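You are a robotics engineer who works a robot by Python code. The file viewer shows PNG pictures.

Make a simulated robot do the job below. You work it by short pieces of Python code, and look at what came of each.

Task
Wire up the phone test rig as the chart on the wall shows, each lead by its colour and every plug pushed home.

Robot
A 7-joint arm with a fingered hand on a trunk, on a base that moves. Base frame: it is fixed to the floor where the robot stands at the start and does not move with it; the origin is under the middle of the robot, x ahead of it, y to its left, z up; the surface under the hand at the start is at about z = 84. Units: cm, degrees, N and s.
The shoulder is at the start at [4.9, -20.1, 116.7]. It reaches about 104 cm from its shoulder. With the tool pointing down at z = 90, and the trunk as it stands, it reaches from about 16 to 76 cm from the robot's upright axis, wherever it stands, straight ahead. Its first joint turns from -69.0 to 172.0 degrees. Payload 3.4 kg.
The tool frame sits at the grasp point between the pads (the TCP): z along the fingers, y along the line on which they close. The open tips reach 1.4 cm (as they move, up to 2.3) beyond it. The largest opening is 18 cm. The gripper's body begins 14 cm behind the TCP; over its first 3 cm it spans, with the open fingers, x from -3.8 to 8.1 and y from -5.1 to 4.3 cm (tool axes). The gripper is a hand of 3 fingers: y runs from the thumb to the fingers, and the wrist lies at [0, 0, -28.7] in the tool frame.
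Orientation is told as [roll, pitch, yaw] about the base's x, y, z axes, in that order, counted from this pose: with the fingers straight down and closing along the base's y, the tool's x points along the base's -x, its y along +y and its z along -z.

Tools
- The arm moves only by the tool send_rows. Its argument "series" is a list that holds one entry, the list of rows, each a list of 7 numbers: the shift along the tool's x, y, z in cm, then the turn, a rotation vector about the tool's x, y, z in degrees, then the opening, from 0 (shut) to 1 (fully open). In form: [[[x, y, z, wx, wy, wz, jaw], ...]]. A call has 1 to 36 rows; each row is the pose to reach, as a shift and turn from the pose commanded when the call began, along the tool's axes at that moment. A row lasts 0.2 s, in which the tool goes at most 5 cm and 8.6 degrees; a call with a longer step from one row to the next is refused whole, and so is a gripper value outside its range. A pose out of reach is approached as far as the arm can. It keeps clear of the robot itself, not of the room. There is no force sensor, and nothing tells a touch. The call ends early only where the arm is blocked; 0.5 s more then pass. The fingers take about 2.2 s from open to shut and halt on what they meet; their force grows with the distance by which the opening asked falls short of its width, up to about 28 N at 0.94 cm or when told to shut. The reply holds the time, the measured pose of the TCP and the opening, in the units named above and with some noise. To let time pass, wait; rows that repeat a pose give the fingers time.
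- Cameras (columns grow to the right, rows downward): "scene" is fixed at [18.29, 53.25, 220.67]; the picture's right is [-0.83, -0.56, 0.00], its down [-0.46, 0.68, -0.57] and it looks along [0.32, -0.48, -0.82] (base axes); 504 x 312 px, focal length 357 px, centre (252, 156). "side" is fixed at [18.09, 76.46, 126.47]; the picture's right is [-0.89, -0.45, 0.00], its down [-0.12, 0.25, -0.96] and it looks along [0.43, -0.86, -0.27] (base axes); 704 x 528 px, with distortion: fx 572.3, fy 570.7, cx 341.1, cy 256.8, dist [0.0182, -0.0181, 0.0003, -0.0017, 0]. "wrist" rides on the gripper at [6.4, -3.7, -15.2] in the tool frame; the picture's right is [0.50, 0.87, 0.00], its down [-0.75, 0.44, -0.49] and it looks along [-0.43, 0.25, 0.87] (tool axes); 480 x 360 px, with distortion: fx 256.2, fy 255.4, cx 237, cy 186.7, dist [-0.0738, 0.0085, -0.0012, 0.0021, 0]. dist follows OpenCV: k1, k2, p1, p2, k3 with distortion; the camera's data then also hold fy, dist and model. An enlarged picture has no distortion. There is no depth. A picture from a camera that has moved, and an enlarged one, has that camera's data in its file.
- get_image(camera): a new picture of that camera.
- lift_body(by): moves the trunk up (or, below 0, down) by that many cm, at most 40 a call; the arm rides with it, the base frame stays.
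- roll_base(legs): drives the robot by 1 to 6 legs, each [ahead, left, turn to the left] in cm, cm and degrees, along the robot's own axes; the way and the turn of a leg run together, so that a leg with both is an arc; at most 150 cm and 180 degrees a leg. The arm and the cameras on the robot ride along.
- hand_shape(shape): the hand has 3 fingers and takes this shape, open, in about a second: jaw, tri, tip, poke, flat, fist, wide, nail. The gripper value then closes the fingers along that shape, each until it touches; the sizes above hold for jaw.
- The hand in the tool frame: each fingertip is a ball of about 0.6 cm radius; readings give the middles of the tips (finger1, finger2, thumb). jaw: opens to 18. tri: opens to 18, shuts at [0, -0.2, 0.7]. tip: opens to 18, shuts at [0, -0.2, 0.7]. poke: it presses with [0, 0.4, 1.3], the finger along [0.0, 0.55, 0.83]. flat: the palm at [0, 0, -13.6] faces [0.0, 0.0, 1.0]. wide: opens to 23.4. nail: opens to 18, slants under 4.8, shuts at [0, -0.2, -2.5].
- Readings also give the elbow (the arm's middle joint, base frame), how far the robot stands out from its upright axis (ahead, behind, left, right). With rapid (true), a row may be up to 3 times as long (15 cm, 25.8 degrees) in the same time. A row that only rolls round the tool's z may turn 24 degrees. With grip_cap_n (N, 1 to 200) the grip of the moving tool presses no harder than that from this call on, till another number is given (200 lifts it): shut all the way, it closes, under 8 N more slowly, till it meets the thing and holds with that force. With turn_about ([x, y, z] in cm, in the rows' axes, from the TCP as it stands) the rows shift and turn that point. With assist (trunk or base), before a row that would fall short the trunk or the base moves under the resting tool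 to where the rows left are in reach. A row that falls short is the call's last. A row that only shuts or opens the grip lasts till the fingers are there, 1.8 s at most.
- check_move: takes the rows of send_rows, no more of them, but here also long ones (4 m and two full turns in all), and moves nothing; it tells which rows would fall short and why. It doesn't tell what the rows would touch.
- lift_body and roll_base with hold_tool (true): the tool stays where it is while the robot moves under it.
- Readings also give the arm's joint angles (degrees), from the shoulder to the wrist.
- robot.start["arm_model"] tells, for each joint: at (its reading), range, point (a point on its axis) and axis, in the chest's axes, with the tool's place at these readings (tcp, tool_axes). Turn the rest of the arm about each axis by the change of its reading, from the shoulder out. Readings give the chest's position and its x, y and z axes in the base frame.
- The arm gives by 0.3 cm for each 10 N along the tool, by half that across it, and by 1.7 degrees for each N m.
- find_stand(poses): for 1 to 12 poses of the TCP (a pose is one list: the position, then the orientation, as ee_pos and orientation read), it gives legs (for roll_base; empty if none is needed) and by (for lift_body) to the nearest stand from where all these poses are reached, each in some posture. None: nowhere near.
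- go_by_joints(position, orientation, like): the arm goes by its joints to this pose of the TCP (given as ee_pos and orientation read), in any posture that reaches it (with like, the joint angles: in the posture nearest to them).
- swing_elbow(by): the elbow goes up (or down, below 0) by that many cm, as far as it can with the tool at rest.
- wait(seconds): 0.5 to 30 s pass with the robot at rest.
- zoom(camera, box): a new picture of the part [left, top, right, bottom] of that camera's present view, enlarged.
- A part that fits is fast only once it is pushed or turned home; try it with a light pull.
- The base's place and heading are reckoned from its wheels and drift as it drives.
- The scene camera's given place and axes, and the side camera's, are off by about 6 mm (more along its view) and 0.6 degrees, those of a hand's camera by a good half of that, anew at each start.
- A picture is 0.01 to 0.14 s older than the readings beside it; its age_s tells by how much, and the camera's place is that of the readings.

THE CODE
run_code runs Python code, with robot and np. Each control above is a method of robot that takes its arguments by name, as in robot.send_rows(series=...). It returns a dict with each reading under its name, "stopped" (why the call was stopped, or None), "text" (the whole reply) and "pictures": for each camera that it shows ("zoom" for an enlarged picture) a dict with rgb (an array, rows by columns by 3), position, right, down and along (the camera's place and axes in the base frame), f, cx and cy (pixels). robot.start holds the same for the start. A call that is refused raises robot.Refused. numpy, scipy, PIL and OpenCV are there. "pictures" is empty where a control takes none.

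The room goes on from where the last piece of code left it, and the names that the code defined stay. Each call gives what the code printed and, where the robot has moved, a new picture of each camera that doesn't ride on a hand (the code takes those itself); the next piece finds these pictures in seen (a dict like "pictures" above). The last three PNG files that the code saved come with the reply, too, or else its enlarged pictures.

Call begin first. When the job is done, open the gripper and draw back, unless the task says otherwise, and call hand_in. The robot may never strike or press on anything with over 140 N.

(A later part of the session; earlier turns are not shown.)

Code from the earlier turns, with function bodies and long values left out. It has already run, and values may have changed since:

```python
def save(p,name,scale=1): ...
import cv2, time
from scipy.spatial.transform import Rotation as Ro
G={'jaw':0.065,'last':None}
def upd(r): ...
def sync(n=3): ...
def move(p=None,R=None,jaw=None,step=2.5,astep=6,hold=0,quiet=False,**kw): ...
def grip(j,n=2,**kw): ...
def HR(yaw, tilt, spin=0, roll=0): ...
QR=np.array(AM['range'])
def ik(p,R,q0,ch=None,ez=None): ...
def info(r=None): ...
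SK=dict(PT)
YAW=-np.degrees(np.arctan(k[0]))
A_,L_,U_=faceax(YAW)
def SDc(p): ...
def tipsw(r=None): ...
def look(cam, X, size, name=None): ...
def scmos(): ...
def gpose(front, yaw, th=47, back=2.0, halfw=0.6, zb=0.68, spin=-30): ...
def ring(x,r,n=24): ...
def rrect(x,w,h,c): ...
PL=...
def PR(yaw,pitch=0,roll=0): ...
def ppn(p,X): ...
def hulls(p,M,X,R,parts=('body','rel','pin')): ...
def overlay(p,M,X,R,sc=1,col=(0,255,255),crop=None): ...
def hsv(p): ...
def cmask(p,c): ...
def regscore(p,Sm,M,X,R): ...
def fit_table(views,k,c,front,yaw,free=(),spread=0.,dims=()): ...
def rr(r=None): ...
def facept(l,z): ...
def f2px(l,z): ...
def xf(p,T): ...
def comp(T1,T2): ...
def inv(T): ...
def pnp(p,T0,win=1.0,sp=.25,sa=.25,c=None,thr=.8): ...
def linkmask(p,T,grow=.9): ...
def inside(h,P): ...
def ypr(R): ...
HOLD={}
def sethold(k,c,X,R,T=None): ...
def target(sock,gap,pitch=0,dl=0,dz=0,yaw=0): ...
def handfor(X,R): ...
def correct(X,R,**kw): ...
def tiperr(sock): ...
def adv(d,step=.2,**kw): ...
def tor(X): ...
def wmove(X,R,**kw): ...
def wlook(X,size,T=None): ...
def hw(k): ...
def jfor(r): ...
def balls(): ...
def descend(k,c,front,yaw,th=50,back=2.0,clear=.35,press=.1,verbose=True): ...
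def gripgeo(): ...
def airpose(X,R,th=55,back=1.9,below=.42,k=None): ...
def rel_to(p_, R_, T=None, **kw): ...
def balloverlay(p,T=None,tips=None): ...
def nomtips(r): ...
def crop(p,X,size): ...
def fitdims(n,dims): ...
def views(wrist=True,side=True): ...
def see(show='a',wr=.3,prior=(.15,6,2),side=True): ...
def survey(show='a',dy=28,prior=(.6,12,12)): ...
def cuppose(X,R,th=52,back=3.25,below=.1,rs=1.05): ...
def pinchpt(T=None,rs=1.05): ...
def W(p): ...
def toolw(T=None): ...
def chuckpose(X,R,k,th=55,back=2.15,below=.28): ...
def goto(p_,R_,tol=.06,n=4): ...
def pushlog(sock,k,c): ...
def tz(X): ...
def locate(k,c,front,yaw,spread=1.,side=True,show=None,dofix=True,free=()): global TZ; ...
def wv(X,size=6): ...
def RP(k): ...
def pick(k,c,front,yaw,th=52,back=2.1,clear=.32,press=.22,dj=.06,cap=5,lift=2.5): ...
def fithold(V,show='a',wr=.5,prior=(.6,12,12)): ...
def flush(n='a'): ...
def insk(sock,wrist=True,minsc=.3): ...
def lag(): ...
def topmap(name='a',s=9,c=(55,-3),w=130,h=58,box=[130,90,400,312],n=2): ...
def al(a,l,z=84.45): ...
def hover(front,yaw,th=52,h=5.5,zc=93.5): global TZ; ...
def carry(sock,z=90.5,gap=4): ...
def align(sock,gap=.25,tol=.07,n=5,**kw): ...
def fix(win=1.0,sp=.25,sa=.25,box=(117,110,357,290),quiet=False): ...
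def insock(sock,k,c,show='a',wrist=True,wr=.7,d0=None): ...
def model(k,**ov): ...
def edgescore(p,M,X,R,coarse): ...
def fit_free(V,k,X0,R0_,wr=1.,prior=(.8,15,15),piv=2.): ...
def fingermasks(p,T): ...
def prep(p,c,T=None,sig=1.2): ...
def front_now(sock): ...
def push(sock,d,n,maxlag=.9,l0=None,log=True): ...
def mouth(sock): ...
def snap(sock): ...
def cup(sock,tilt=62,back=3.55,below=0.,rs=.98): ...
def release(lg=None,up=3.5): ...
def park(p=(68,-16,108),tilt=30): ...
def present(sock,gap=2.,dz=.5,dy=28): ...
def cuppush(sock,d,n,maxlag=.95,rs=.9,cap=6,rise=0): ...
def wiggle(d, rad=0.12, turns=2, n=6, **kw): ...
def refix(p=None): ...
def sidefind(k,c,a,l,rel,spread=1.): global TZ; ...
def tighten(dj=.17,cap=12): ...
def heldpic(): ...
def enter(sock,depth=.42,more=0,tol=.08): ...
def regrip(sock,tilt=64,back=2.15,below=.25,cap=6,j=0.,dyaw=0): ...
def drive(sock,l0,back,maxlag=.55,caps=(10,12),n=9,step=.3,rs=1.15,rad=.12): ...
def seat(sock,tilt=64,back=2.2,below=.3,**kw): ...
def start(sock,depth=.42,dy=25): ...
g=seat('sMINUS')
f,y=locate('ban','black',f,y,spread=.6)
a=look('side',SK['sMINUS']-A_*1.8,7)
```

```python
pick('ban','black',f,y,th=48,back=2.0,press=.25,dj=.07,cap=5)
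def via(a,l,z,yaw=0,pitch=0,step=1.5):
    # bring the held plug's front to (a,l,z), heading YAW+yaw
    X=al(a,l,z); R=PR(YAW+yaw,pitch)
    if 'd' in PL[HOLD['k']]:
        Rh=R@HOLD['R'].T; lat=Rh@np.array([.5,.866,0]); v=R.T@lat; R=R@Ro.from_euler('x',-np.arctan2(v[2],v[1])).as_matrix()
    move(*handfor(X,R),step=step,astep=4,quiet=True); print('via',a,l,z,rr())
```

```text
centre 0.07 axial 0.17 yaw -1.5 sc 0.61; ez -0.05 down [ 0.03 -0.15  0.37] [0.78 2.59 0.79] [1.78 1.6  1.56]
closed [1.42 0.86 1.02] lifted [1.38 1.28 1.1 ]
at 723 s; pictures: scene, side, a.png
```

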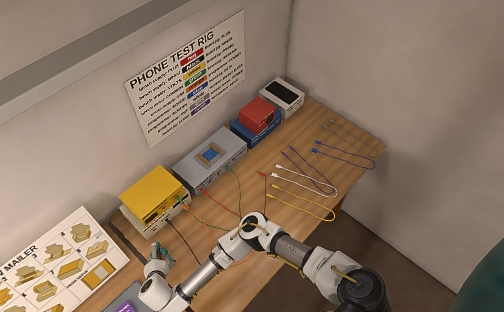

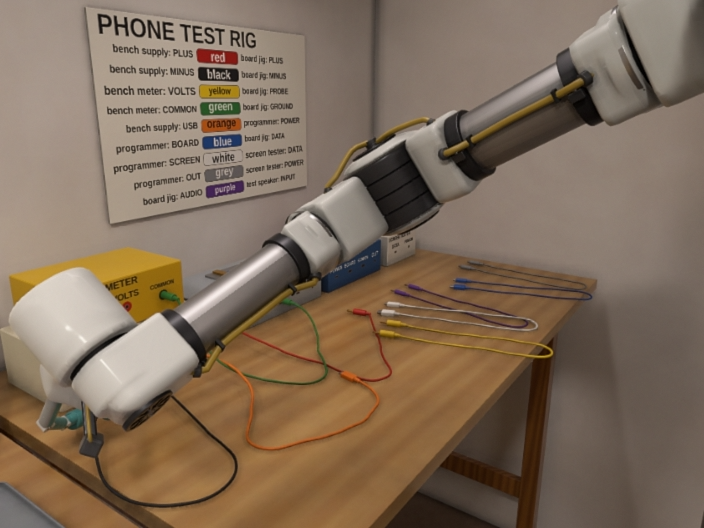

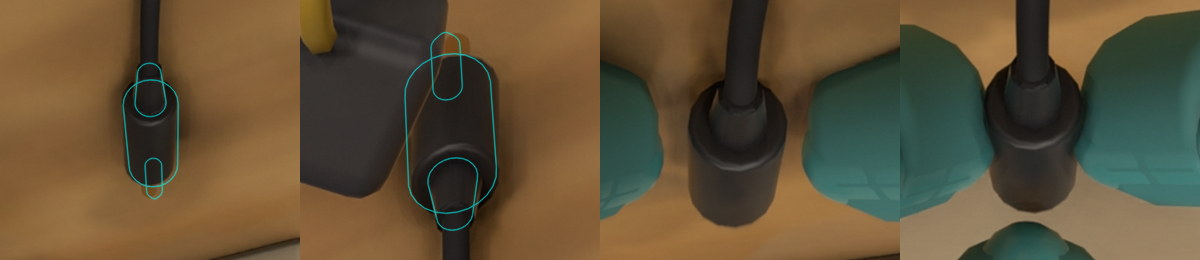

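```python
via(66,42,89,yaw=-20,step=1.2)
q=np.array(G['last']['joints']) if 'joints' in G['last'] else None
print(G['last'].keys())
save(heldpic(),'a.png')
```

```text
via 66 42 89 [1.38 1.28 1.1 ]
dict_keys(['stopped', 'text', 'clock', 'ee_pos', 'orientation', 'gripper_width', 'shape', 'fingertips', 'joint angles', 'elbow', "joints allow a turn about the tool's z of", 'trunk travel left (down, up)', 'robot x, y, heading', 'stands out', 'chest position', 'chest axes', 'pictures'])
at 725 s; pictures: scene, side, a.png
```

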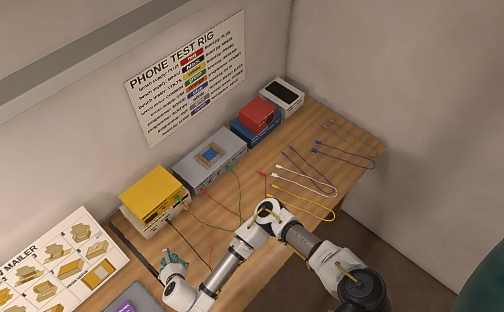

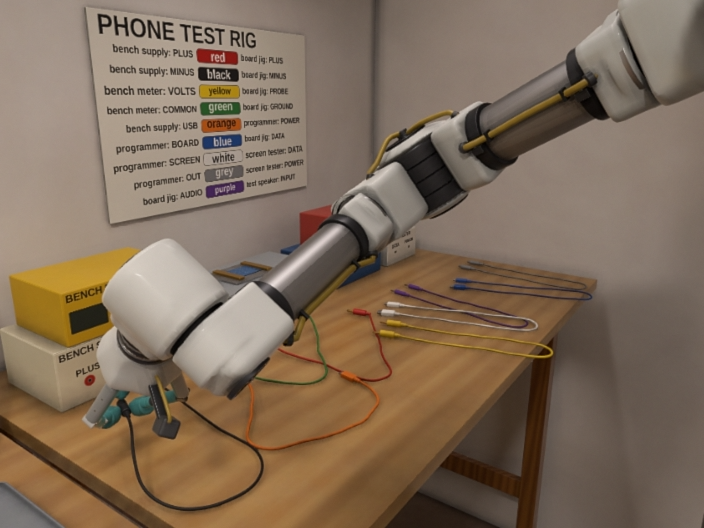

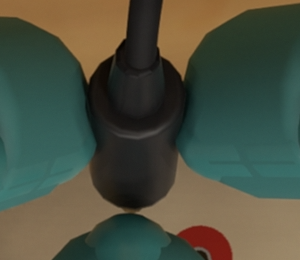

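```python
print(QR)
q0=np.array(G['last']['joint angles']); print(G['last']['chest position'],G['last']['chest axes'])
```

```text
[[ -66.  170.]
 [ -23.  147.]
 [-147.  147.]
 [   2.  144.]
 [-164.  164.]
 [-115.  115.]
 [-172.  172.]]
[6.56, 41.44, 135.08] [[1.0, 0.0035, -0.0071], [-0.0035, 1.0, 0.0029], [0.0071, -0.0029, 1.0]]
at 725 s; pictures: none, as the robot has not moved
```

```python
def chk(P,R,bx,by,z=135,hd=0,ez=120):
    C=Ro.from_euler('z',hd,degrees=True).as_matrix()
    q,e,el=ik(np.array(P),R,np.array([70,45,-110,105,15,-70,45.]),ch=(np.array([bx,by,z]),C),ez=ez); return q.round(0),round(e,2),el.round(0)
for by in(22,28):
  for s in ['sPLUS','jMINUS','jPROBE','mVOLTS']:
    for t,dy in((48,0),(48,25),(64,0)):
        print(by,s,t,dy,*chk(SK[s]-A_*3.5,HR(YAW+dy,t,-30),4,by))
```

```text
22 sPLUS 48 0 [  69.    6. -113.   70.   22.  -64.   48.] 0.0 [ 41.   1. 120.]
22 sPLUS 48 25 [  68.   18. -110.   77.   14.  -42.   31.] 0.0 [ 40.  -7. 120.]
22 sPLUS 64 0 [  70.    2. -130.   67.   10.  -68.   70.] 0.0 [ 41.   4. 120.]
22 jMINUS 48 0 [  59.   47. -100.   95.    6.  -53.   39.] 0.0 [ 30. -23. 120.]
22 jMINUS 48 25 [ 53.  54. -91.  92.  13. -26.   9.] 0.0 [ 26. -27. 120.]
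22 jMINUS 64 0 [  62.   44. -115.   89.  -19.  -57.   66.] 0.0 [ 31. -22. 120.]
22 jPROBE 48 0 [ 55.  52. -95.  95.   6. -49.  35.] 0.0 [ 27. -26. 120.]
22 jPROBE 48 25 [ 48.  58. -84.  92.  19. -23.   0.] 0.0 [ 23. -28. 120.]
22 jPROBE 64 0 [  58.   50. -110.   89.  -24.  -52.   65.] 0.0 [ 28. -25. 120.]
22 mVOLTS 48 0 [ 67.  20. -96.  89.  18. -74.  35.] 0.0 [ 40.  -8. 120.]
22 mVOLTS 48 25 [ 64.  31. -92.  95.  20. -52.  12.] 0.0 [ 37. -15. 120.]
22 mVOLTS 64 0 [  68.   20. -109.   88.   -0.  -75.   53.] 0.0 [ 40.  -8. 120.]
28 sPLUS 48 0 [  68.   14. -111.   77.   19.  -63.   47.] 0.0 [ 41.   2. 120.]
28 sPLUS 48 25 [  67.   26. -108.   81.   12.  -40.   28.] 0.0 [ 39.  -5. 120.]
28 sPLUS 64 0 [  70.   10. -127.   73.    4.  -67.   69.] 0.0 [ 41.   4. 120.]
28 jMINUS 48 0 [ 55.  52. -94.  93.   6. -47.  34.] 0.0 [ 27. -20. 120.]
28 jMINUS 48 25 [ 49.  58. -84.  90.  22. -22.  -3.] 0.0 [ 24. -22. 120.]
28 jMINUS 64 0 [  58.   50. -109.   87.  -24.  -50.   66.] 0.0 [ 28. -19. 120.]
28 jPROBE 48 0 [ 50.  57. -88.  93.   6. -43.  30.] 0.0 [ 24. -22. 120.]
28 jPROBE 48 25 [ 44.  61. -76.  89.  32. -20. -16.] 0.0 [ 21. -24. 120.]
28 jPROBE 64 0 [  53.   56. -103.   86.  -29.  -44.   66.] 0.0 [ 25. -22. 120.]
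28 mVOLTS 48 0 [ 65.  28. -94.  94.  17. -72.  32.] 0.0 [ 38.  -7. 120.]
28 mVOLTS 48 25 [ 62.  38. -89.  97.  21. -48.   7.] 0.0 [ 34. -13. 120.]
28 mVOLTS 64 0 [  66.   28. -107.   92.   -3.  -72.   51.] 0.0 [ 38.  -7. 120.]
at 725 s; pictures: none, as the robot has not moved
```

```python
via(65.5,41,91.5,yaw=0,step=1.2)
r=upd(robot.roll_base(legs=[[-3.3,-18.5,0]])); sync(); info(); print(rr()); refix(); save(heldpic(),'a.png')
```

```text
via 65.5 41 91.5 [1.38 1.28 1.1 ]
[66.5, 37.8, -106.3, 113.8, 11.7, -79.1, 45.6] el [34.48, -17.4, 120.81] out [65.1, 27.2, 25.0, 49.2] base [2.5, 23.68, 0.7] ch [3.4, 23.13, 134.83]
[1.38 1.28 1.1 ]
refix 14 0.003 [-0.32  0.25  0.06] [-0.02  0.14 -0.28]
offset here [-0.21 -0.11 -0.01] yaw -0.26 cmd-read [-0.   -0.05 -0.06]
at 734 s; pictures: scene, side, a.png
```

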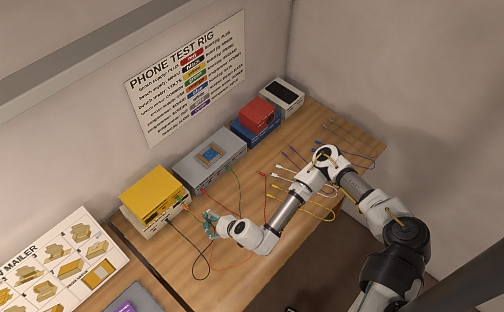

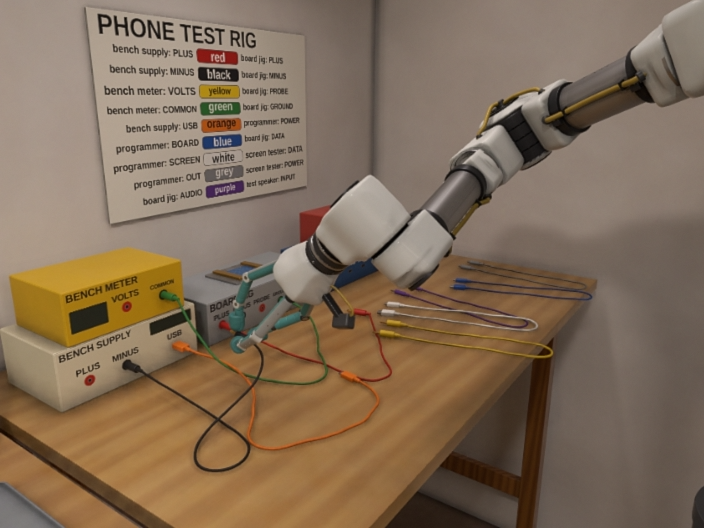

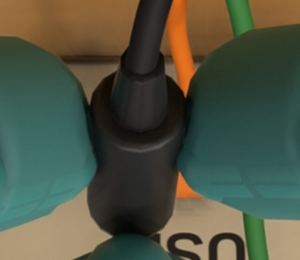

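```python
via(67,8.7,91,step=1.5); via(71.5,8.7,88.5,step=1); g=start('jMINUS'); print(g); info()
```

```text
via 67 8.7 91 [1.38 1.28 1.1 ]
via 71.5 8.7 88.5 [1.38 1.28 1.1 ]
  in hand [-0.16  0.07 -0.08] [ 9.86 -5.06] ypr [19.94  9.72  0.29] [0.51, 0.26, 0.08]
  pinch 1.74 behind, 0.21 above axis; top tip 0.20 behind, 1.28 above; lean 36.0
Traceback (most recent call last):
  File "code111", line 1, in <module>
    via(67,8.7,91,step=1.5); via(71.5,8.7,88.5,step=1); g=start('jMINUS'); print(g); info()
                                                          ~~~~~^^^^^^^^^^
  File "code98", line 3, in start
    G['wide']=False; present(sock,dy=dy); e=align(sock,tol=.08,n=3)
                     ~~~~~~~^^^^^^^^^^^^
  File "code82", line 8, in present
    if G['sc'][-1]<.2: flush(); raise RuntimeError('poor survey')
                                ^^^^^^^^^^^^^^^^^^^^^^^^^^^^^^^^^
RuntimeError: poor survey
at 742 s; pictures: scene, side, a.png
```

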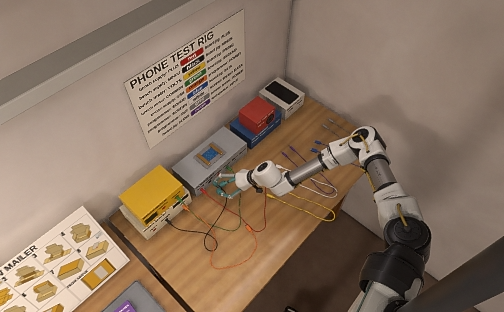

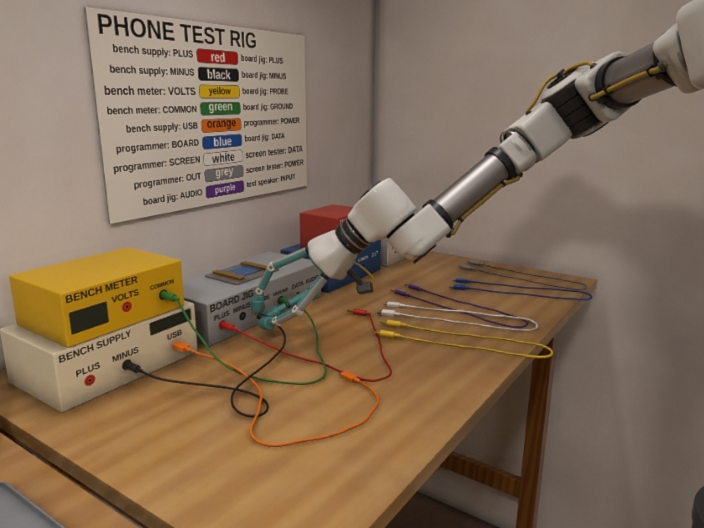

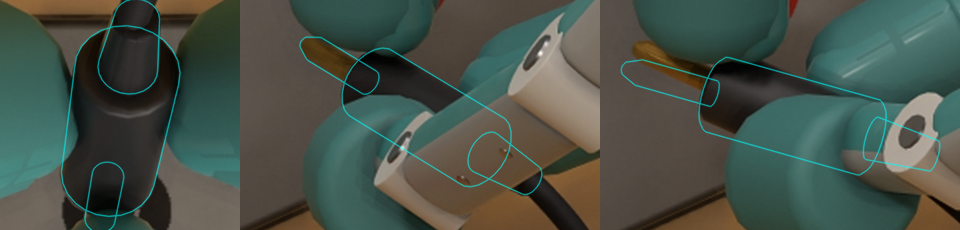

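```python
survey('a',dy=-20,prior=(.6,15,15)); print(rr())
```

```text
in hand [-0.07  0.25  0.  ] [9.7  1.46] ypr [ 1.32 19.44 -0.08] [0.21, 0.25, 0.15]
  pinch 1.64 behind, 0.15 above axis; top tip -0.05 behind, 0.95 above; lean 26.4
[1.38 1.28 1.1 ]
at 744 s; pictures: scene, side, a.png
```

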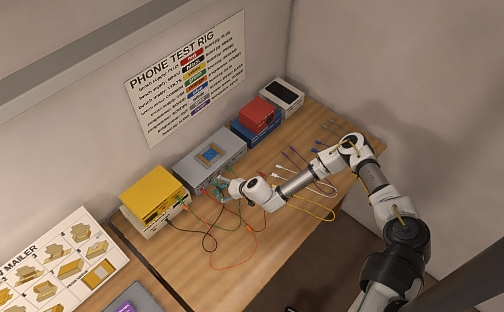

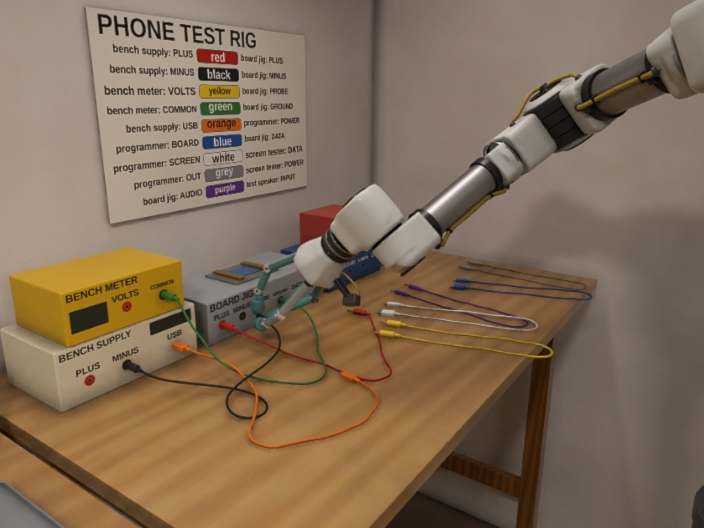

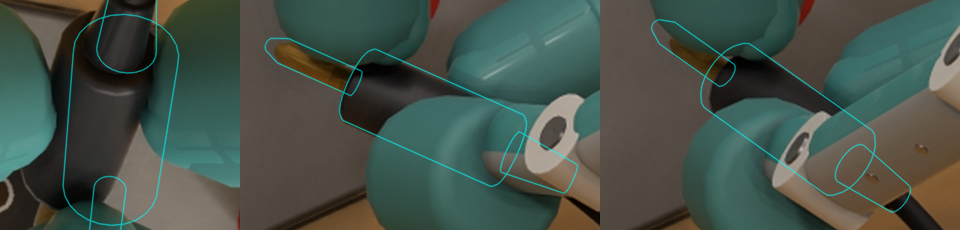

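```python
V=views(); 
best=None
X0,R0h=HOLD['X'].copy(),HOLD['R'].copy()
res=[]
t=np.array(G['last']['fingertips']); m=(t[0]+t[2])/2
for dyw in(0,-8,-16):
  for dp in(0,-8):
    Rn=R0h@PR(dyw,dp); Xn=m+Rn[:,0]*1.75-Rn[:,2]*.2
    X,R,sc,x=fit_free(V,'ban',Xn,Rn,.5,(.4,12,12)); res.append((sum(sc),X,R,sc)); print(dyw,dp,sc,ypr(toolw(G['Tn'])[1]@R)-[YAW,0,0],X)
b=max(res,key=lambda r:r[0]); HOLD.update(X=b[1],R=b[2]); fithold(V,'a',prior=(.2,5,5)); gripgeo()
```

```text
0 0 [0.48, 0.25] [-5.33 14.13  1.84] [-0.74  0.13  1.91]
0 -8 [0.5, 0.25] [-5.4  13.69  1.38] [-0.74  0.12  1.92]
-8 0 [0.47, 0.25] [-5.9  13.73  2.37] [-0.75  0.1   1.94]
-8 -8 [0.5, 0.26] [-5.45 13.76  2.34] [-0.74  0.12  1.92]
-16 0 [0.47, 0.26] [-5.46 13.89  2.63] [-0.74  0.12  1.93]
-16 -8 [0.49, 0.27] [-5.45 13.81  3.29] [-0.74  0.12  1.93]
  in hand [ 0. -0. -0.] [0. 0.] ypr [-5.44 13.76  2.34] [0.5, 0.26]
  pinch 1.79 behind, 0.36 above axis; top tip 0.18 behind, 1.32 above; lean 31.4
at 744 s; pictures: a.png
```

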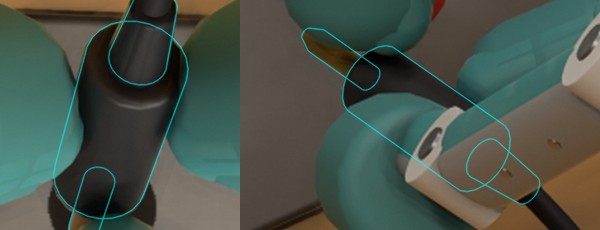

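```python
G['log']=[G['im']]
def start2(sock,depth=.42,tol=.08):
    e=align(sock,tol=tol,n=3)
    move(G['ideal']+G['T'][0].T@A_*(.25+depth),step=.15,quiet=True); snap(sock); print('started',front_now(sock),rr())
start2('jMINUS'); flush()
```

```text
in hand [ 0.02  0.   -0.03] [ 1.62 -1.41] ypr [-1.22  1.68 -0.03] [0.48, 0.19]
  tip depth,left,up [-0.48 -0.19 -0.01] r [1.38 1.28 1.1 ]
  in hand [ 0.02  0.01 -0.03] [ 1.01 -0.48] ypr [-0.64  1.45 -0.24] [0.49, 0.18]
  tip depth,left,up [-0.15 -0.06  0.12] r [1.38 1.28 1.1 ]
  in hand [-0.   -0.   -0.02] [0.65 0.11] ypr [-0.53  1.97 -0.3 ] [0.47, 0.21]
  tip depth,left,up [-0.24  0.08  0.05] r [1.38 1.28 1.1 ]
  in hand [-0.01 -0.    0.02] [0.32 0.15] ypr [-0.35  2.29 -0.32] [0.45, 0.19]
  tip depth,left,up [-0.27  0.1   0.08] r [1.38 1.28 1.1 ]
started [-1.14  0.09  0.09] [1.22 1.1  1.33]
at 750 s; pictures: scene, side, a.png
```

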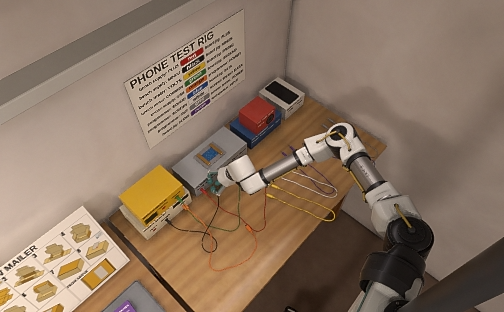

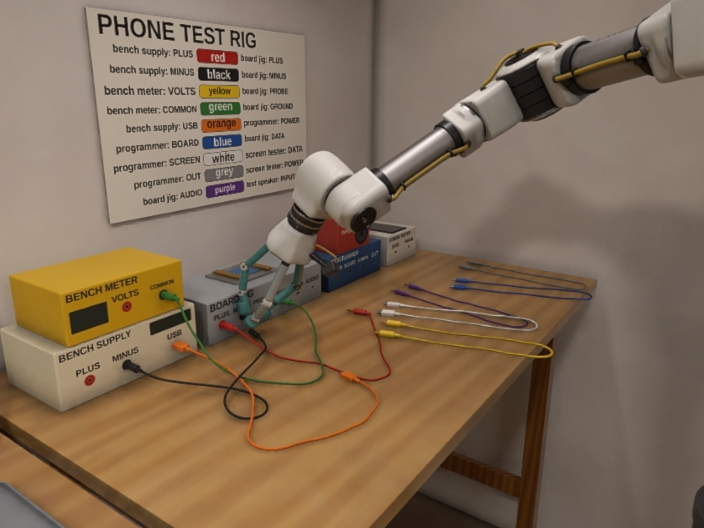

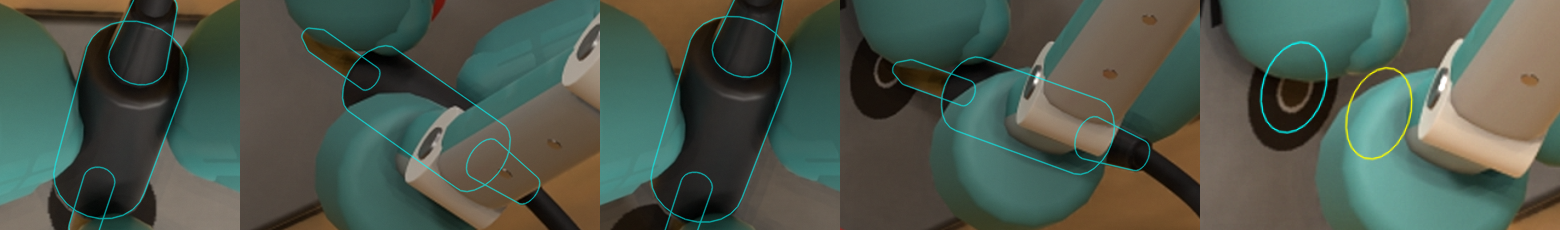

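```python
a=look('side',SK['jMINUS']-A_*2-U_*1.5,12); w=wlook(SK['jMINUS']-A_*2.5-U_*1,12,G['Tn'])
save(np.hstack([np.clip(a['rgb']*1.4,0,255).astype('u1'),cv2.resize(w['rgb'],(704,528))]),'a.png')
```

```text
Traceback (most recent call last):
  File "code115", line 2, in <module>
    save(np.hstack([np.clip(a['rgb']*1.4,0,255).astype('u1'),cv2.resize(w['rgb'],(704,528))]),'a.png')
         ~~~~~~~~~^^^^^^^^^^^^^^^^^^^^^^^^^^^^^^^^^^^^^^^^^^^^^^^^^^^^^^^^^^^^^^^^^^^^^^^^^^^
ValueError: all the input array dimensions except for the concatenation axis must match exactly, but along dimension 0, the array at index 0 has size 525 and the array at index 1 has size 528
at 750 s; pictures: 1408_zoom.png, 1409_zoom.png
```

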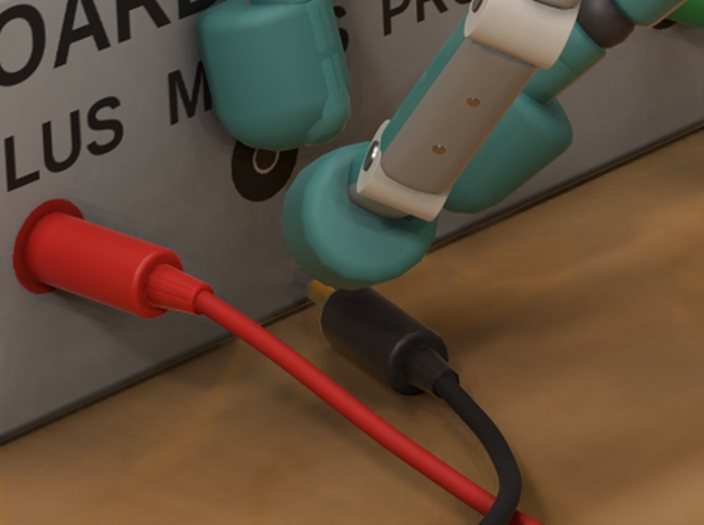

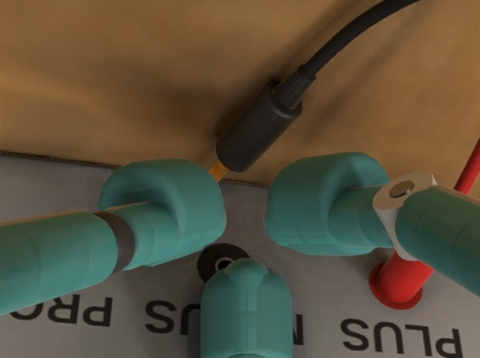

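```python
move(G['p']-A_*2.5+[0,0,2.5],step=.8,quiet=True); grip(jfor(1.74),grip_cap_n=200)
f,y=sidefind('ban','black',76.3,8.2,-30); 
hover(f,YAW-8,th=40,h=6.5,zc=91.5)
f,y=locate('ban','black',f,y,spread=.8); 
w=wlook(f-A_*3,22,G['Tn'])
save(np.hstack([np.vstack(G['pics']),cv2.resize(w['rgb'],(693,520))]),'a.png')
```

```text
side: a,l 76.3 8.4 rel yaw -20.6 score 0.80
[76.3, 45.6, -109.3, 99.0, 28.2, -60.8, 38.0] el [33.15, -21.66, 126.77] out [75.2, 27.3, 25.0, 54.2] base [2.84, 23.56, 0.5] ch [3.39, 23.05, 134.88]
plug [76.7  -2.89 84.46] (a,l 76.3 8.6) yaw -28.4 score 0.69 {}
Traceback (most recent call last):
  File "code116", line 4, in <module>
    f,y=locate('ban','black',f,y,spread=.8);
        ~~~~~~^^^^^^^^^^^^^^^^^^^^^^^^^^^^^
  File "code54", line 11, in locate
    if sc<.7: save(np.hstack([cv2.resize(v['rgb'],(480,360)) for v in V]),'a.png'); raise RuntimeError('plug not found')
                                                                                    ^^^^^^^^^^^^^^^^^^^^^^^^^^^^^^^^^^^^
RuntimeError: plug not found
at 755 s; pictures: scene, side, a.png
```

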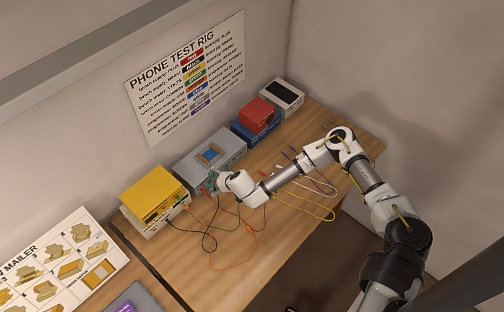

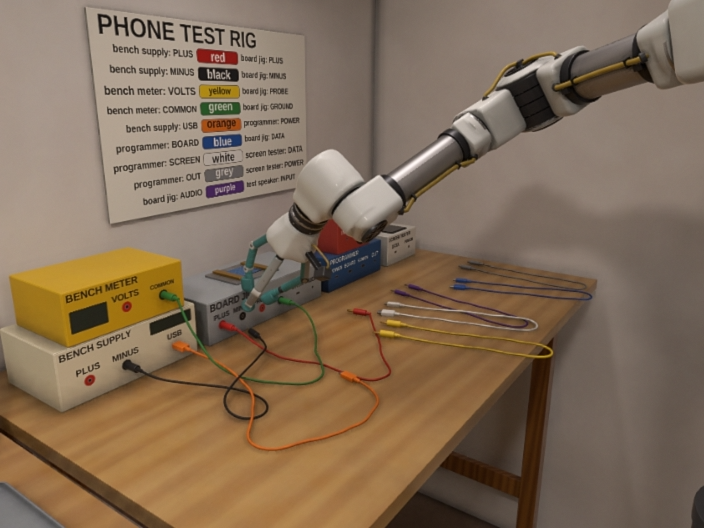

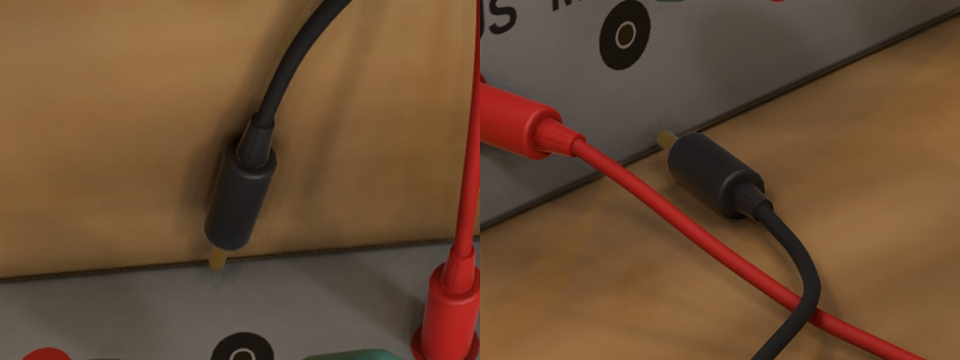

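```python
f=np.array([76.7,-2.89,84.46]); y=-28.6
pick('ban','black',f,y,th=48,back=2.05,press=.25,dj=-.01,cap=4,lift=1.0)
```

```text
centre 0.11 axial 0.31 yaw -0.2 sc 0.42; ez 0.16 down [ 0.05 -0.09  0.57] [0.74 2.73 0.74] [1.84 1.78 1.58]
closed [1.25 0.79 1.17] lifted [1.35 1.03 1.27]
at 766 s; pictures: scene, side, a.png
```

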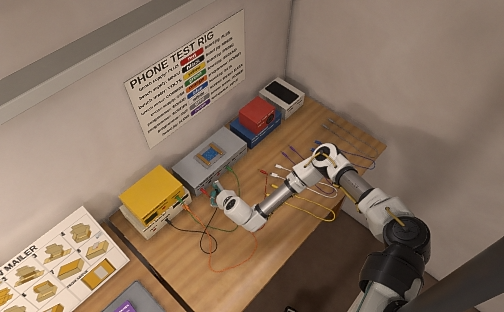

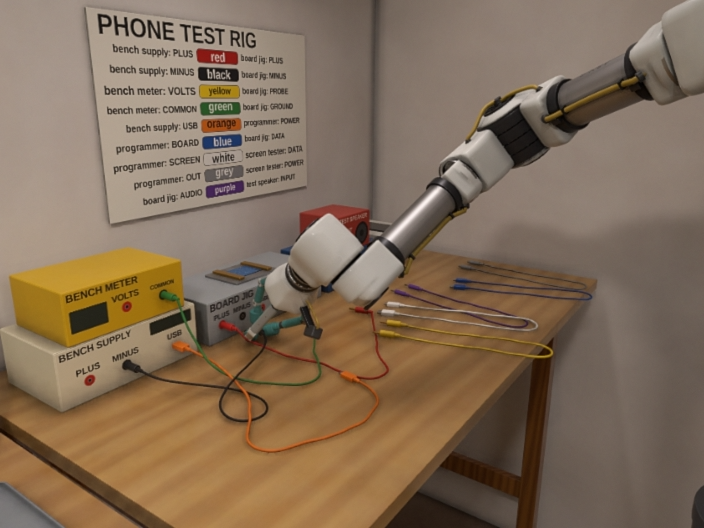

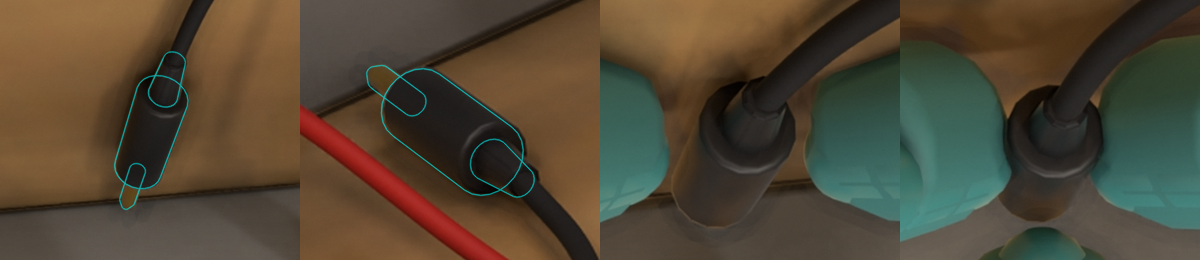

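```python
tighten(); im0=heldpic()
via(74,8.7,87.4,yaw=-5,step=.7); im1=heldpic()
G['wide']=False; present('jMINUS',dy=15); G['log']=[im0,im1]+G['log']; flush()
```

```text
tight [1.34 1.14 1.27]
via 74 8.7 87.4 [1.17 1.14 1.27]
  in hand [-0.07 -0.39  0.3 ] [ 2.02 -7.79] ypr [ 7.3   1.92 -0.02] [0.01, 0.0, -0.02]
  pinch 1.99 behind, -0.12 above axis; top tip 0.79 behind, 1.04 above; lean 43.5
Traceback (most recent call last):
  File "code118", line 3, in <module>
    G['wide']=False; present('jMINUS',dy=15); G['log']=[im0,im1]+G['log']; flush()
                     ~~~~~~~^^^^^^^^^^^^^^^^
  File "code82", line 8, in present
    if G['sc'][-1]<.2: flush(); raise RuntimeError('poor survey')
                                ^^^^^^^^^^^^^^^^^^^^^^^^^^^^^^^^^
RuntimeError: poor survey
at 772 s; pictures: scene, side, a.png
```

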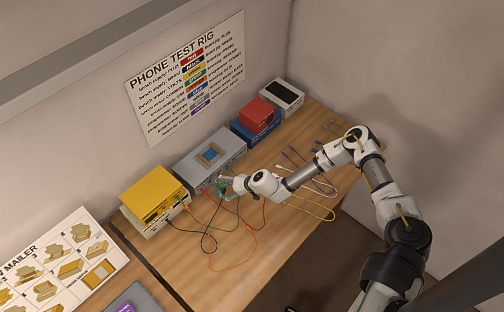

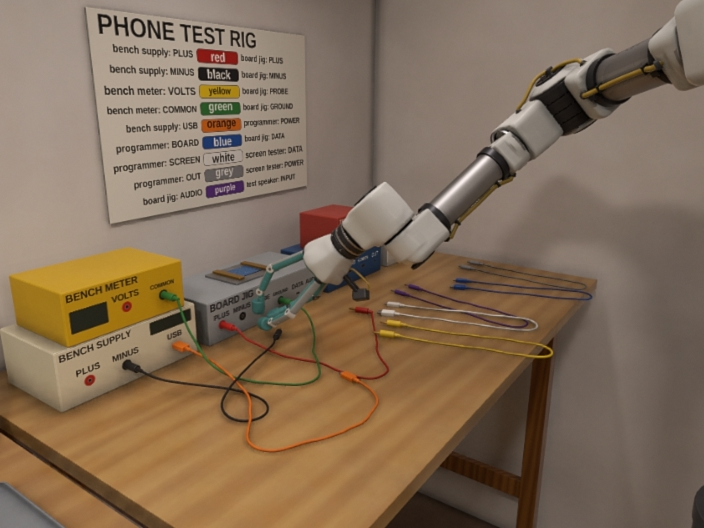

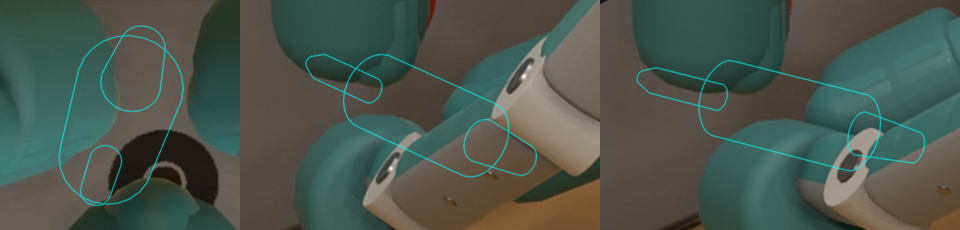

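```python
a=look('side',al(72,7,84.5),16); w=wlook(al(72,7,84.5),16,G['Tn'])
save(np.hstack([np.vstack([im0,im1]),cv2.resize(np.clip(a['rgb']*1.3,0,255).astype('u1'),(693,520)),cv2.resize(w['rgb'],(693,520))]),'a.png')
```

```text
at 772 s; pictures: a.png
```

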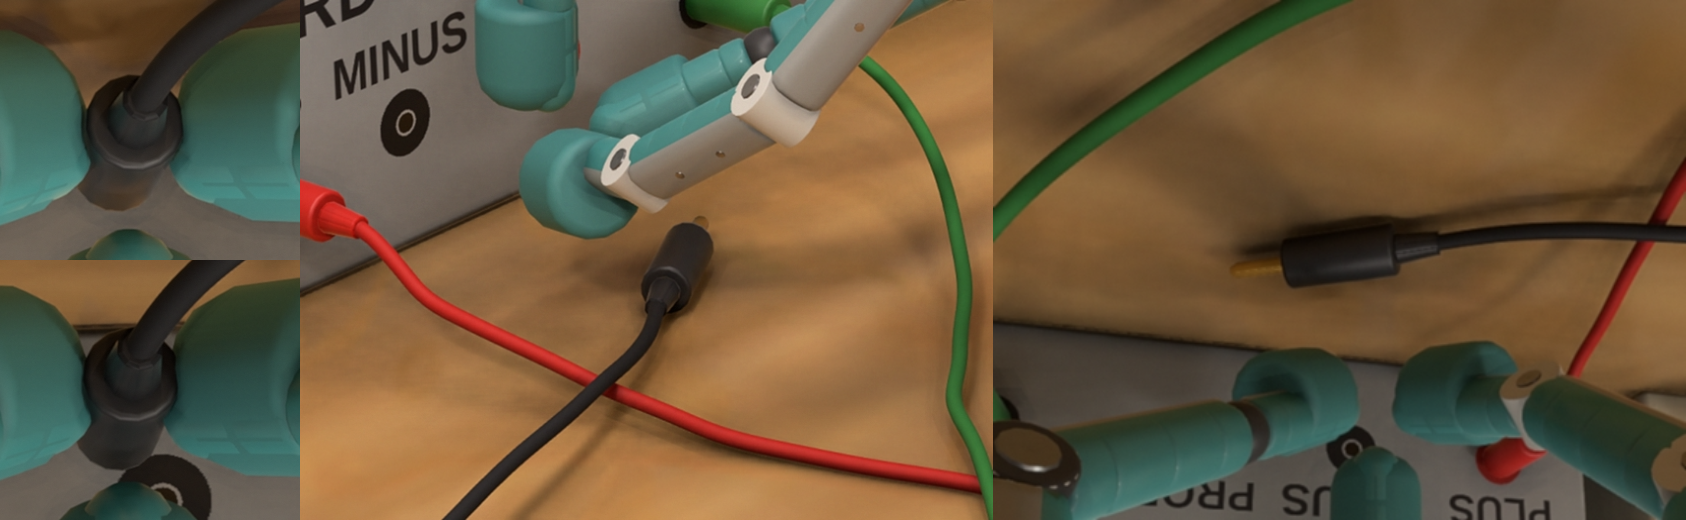

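```python
move(G['p']-A_*2+[0,0,4],quiet=True); park((66,-22,108)); topmap(c=(60,15),w=70,h=44,s=16,box=[140,150,310,290])
```

```text
[105.5, 75.7, -114.9, 113.0, 65.0, -59.8, -5.7] el [17.41, -32.88, 137.32] out [66.0, 27.4, 25.0, 65.1] base [2.83, 23.56, 0.5] ch [3.35, 22.93, 135.42]
at 776 s; pictures: scene, side, a.png
```

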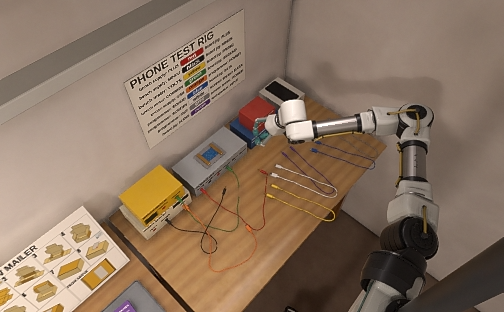

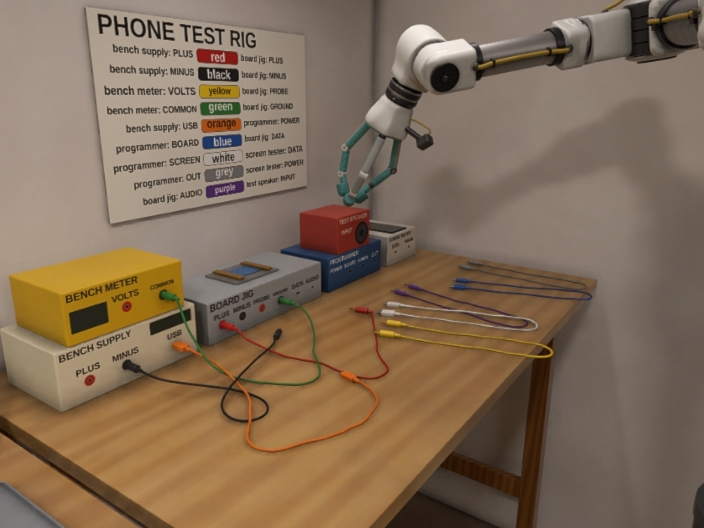

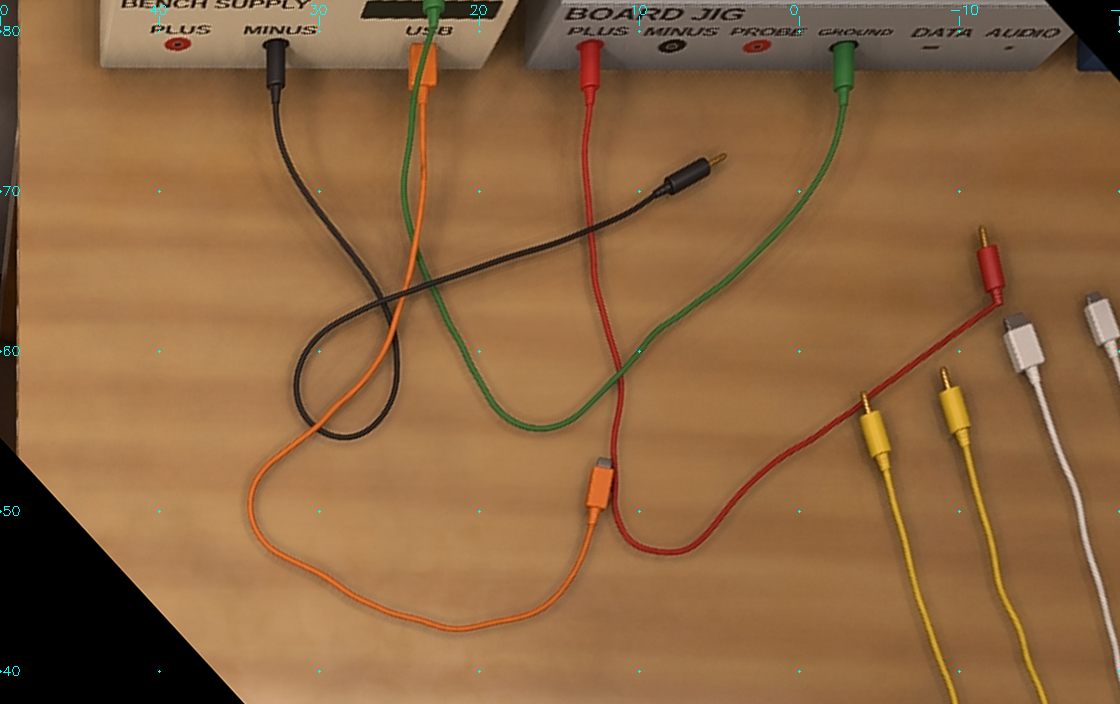

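```python
f,y=sidefind('ban','black',71.3,5.8,-62); 
grip(jfor(1.74),grip_cap_n=200)
move([66,-5,100],HR(YAW-25,40,-30),step=3,quiet=True)
hover(f,y+6,th=46,h=5.5,zc=93)
try: f,y=locate('ban','black',f,y,spread=.6)
except RuntimeError as e: print(e)
save(np.hstack([G['sf']]+G['pics']),'a.png')
```

```text
side: a,l 71.9 5.7 rel yaw -60.0 score 0.71
[79.0, 26.4, -114.6, 87.0, 45.4, -92.6, 77.2] el [40.33, -10.49, 126.36] out [71.2, 27.2, 25.0, 43.4] base [2.83, 23.56, 0.5] ch [3.49, 23.15, 134.52]
plug [71.93 -5.1  84.46] (a,l 71.9 5.7) yaw -68.6 score 0.79 {}
at 781 s; pictures: scene, side, a.png
```

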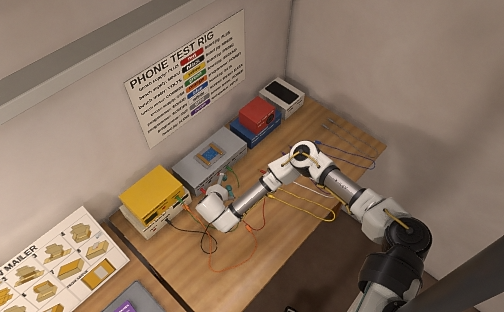

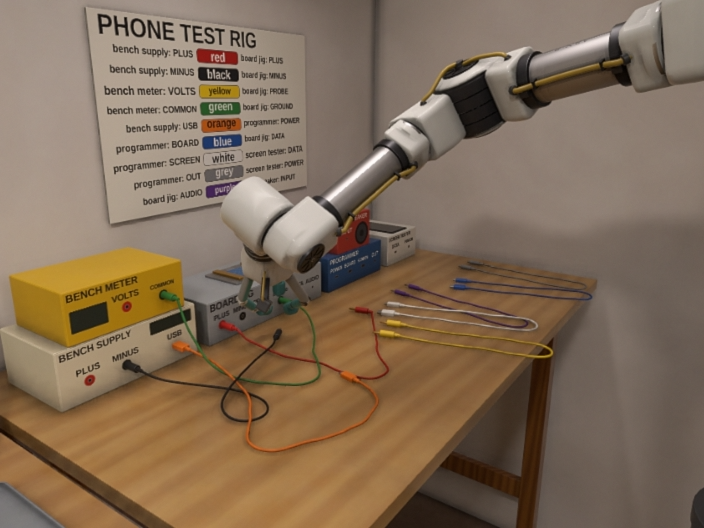

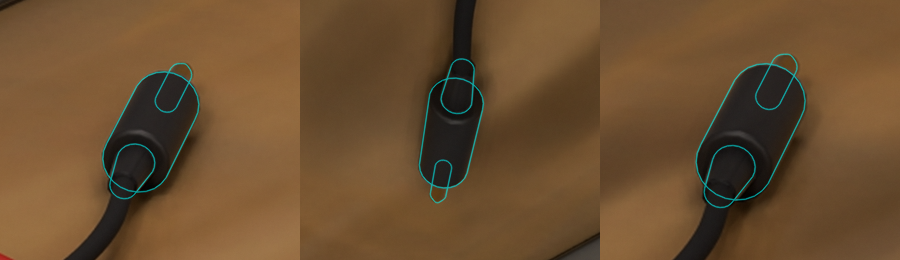

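```python
pick('ban','black',f,y,th=48,back=1.9,press=.3,dj=.05,cap=3.5,lift=1.2)
t0=G['last']['clock']; ims=[G['pics'][-1]]
X,R=target('jMINUS',1.6,dz=.1,yaw=-6); 
via(72.5,7.5,86.8,yaw=-30,step=2); move(*handfor(X,R),step=1.5,astep=6,quiet=True); 
see(None,wr=.5,prior=(.5,12,12)); gripgeo(); print(G['last']['clock']-t0); G['log']=ims+[G['im']]; flush()
```

```text
centre -0.11 axial 0.24 yaw 0.5 sc 0.33; ez 0.15 down [ 0.06 -0.01  0.64] [0.78 2.74 0.92] [1.75 1.78 1.61]
closed [1.17 0.78 1.05] lifted [1.12 0.78 1.21]
via 72.5 7.5 86.8 [1.12 0.78 1.21]
  in hand [0.03 0.   0.06] [ 1.13 -5.53] ypr [-11.44   0.95  -0.11] [0.32, 0.02]
  pinch 1.87 behind, 0.22 above axis; top tip 1.03 behind, 1.21 above; lean 44.6
3.6000000000000227
at 794 s; pictures: scene, side, a.png
```

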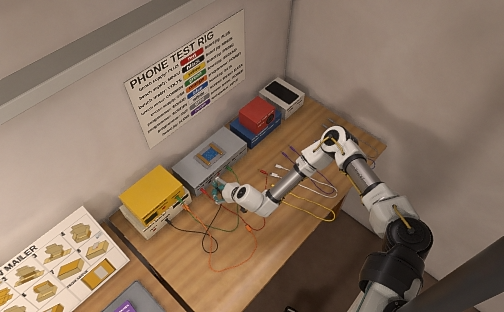

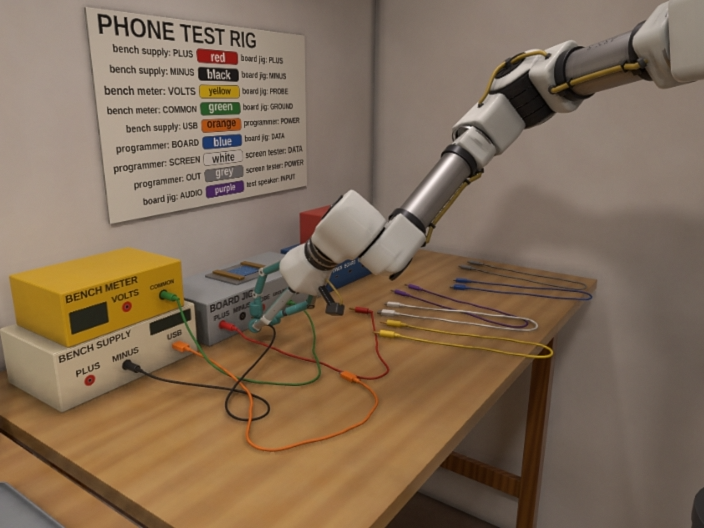

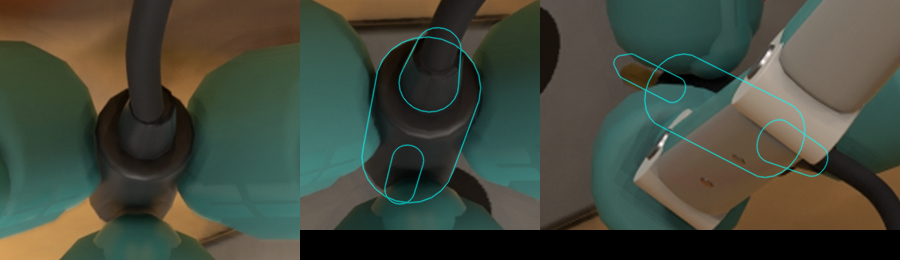

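```python
correct(*target('jMINUS',1.0,dz=.1),astep=5); see(None,wr=.5,prior=(.4,10,10)); gripgeo(); tiperr('jMINUS'); G['log']=[G['im'],mouth('jMINUS')]; flush()
```

```text
in hand [-0.1  -0.03  0.03] [-2.37 -1.19] ypr [-1.1  -1.97  0.06] [0.31, 0.09]
  pinch 1.78 behind, 0.20 above axis; top tip 0.98 behind, 1.23 above; lean 46.8
  tip depth,left,up [-1.06 -0.03 -0.06] r [1.12 0.78 1.21]
at 795 s; pictures: scene, side, a.png
```

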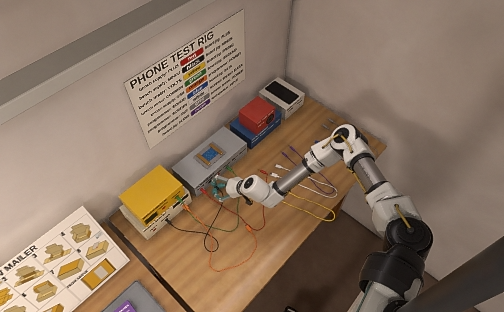

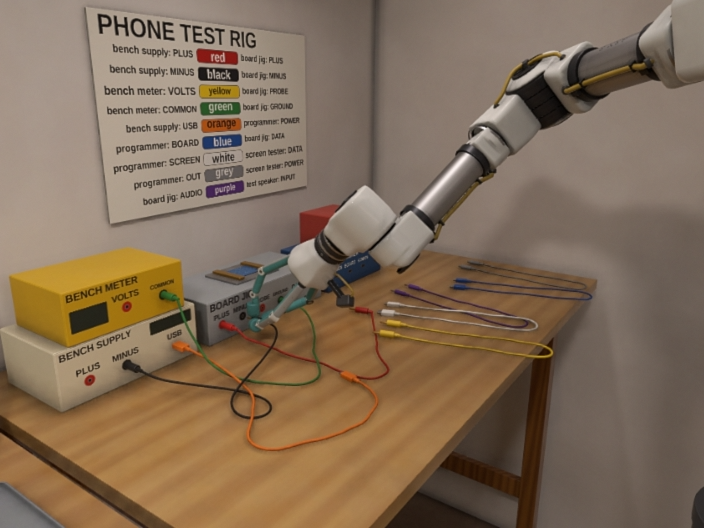

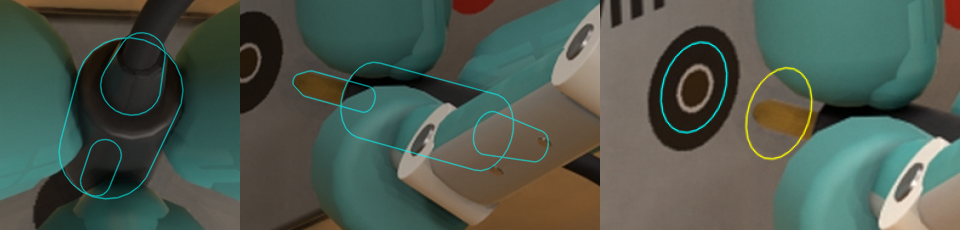

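```python
correct(*target('jMINUS',.25,dz=.03),astep=5); see(None,wr=.5,prior=(.25,8,6)); gripgeo(); e=tiperr('jMINUS'); G['log']=[G['im'],mouth('jMINUS')]; flush()
```

```text
in hand [-0.03  0.01  0.01] [-0.41  0.04] ypr [-0.07 -0.67  0.01] [0.31, 0.13]
  pinch 1.75 behind, 0.20 above axis; top tip 0.96 behind, 1.22 above; lean 47.2
  tip depth,left,up [-0.27  0.01 -0.07] r [1.12 0.78 1.21]
at 796 s; pictures: scene, side, a.png
```

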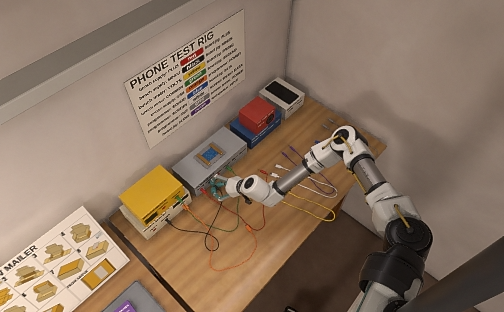

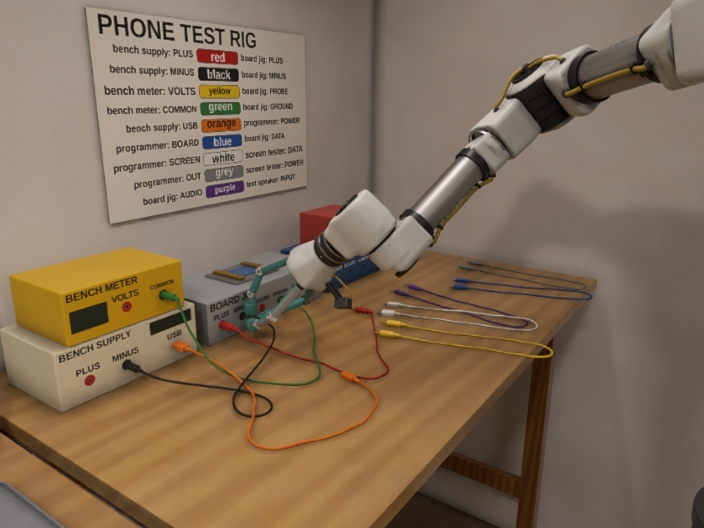

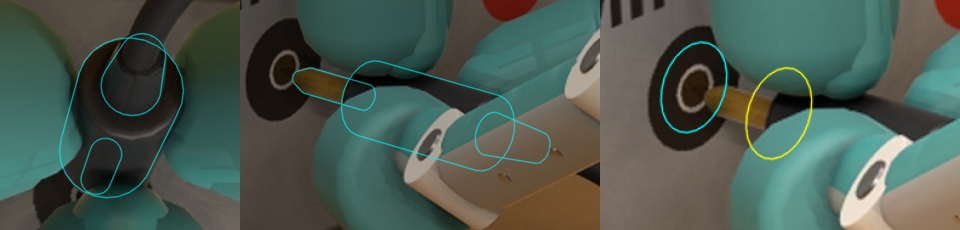

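```python
Ti=G['T'][0].T; l0=lag()
move(G['p']+Ti@(U_*.07-L_*.04+A_*.1),step=.15,quiet=True); adv(.35,step=.15); G['log']=[]; snap('jMINUS'); print(front_now('jMINUS'),lag()-l0,rr()); G['log'].append(wv(SK['jMINUS']-A_*2.5)); flush()
```

```text
[-1.39 -0.07  0.12] [-0.08 -0.04  0.1 ] [1.12 0.78 1.21]
at 797 s; pictures: scene, side, a.png
```

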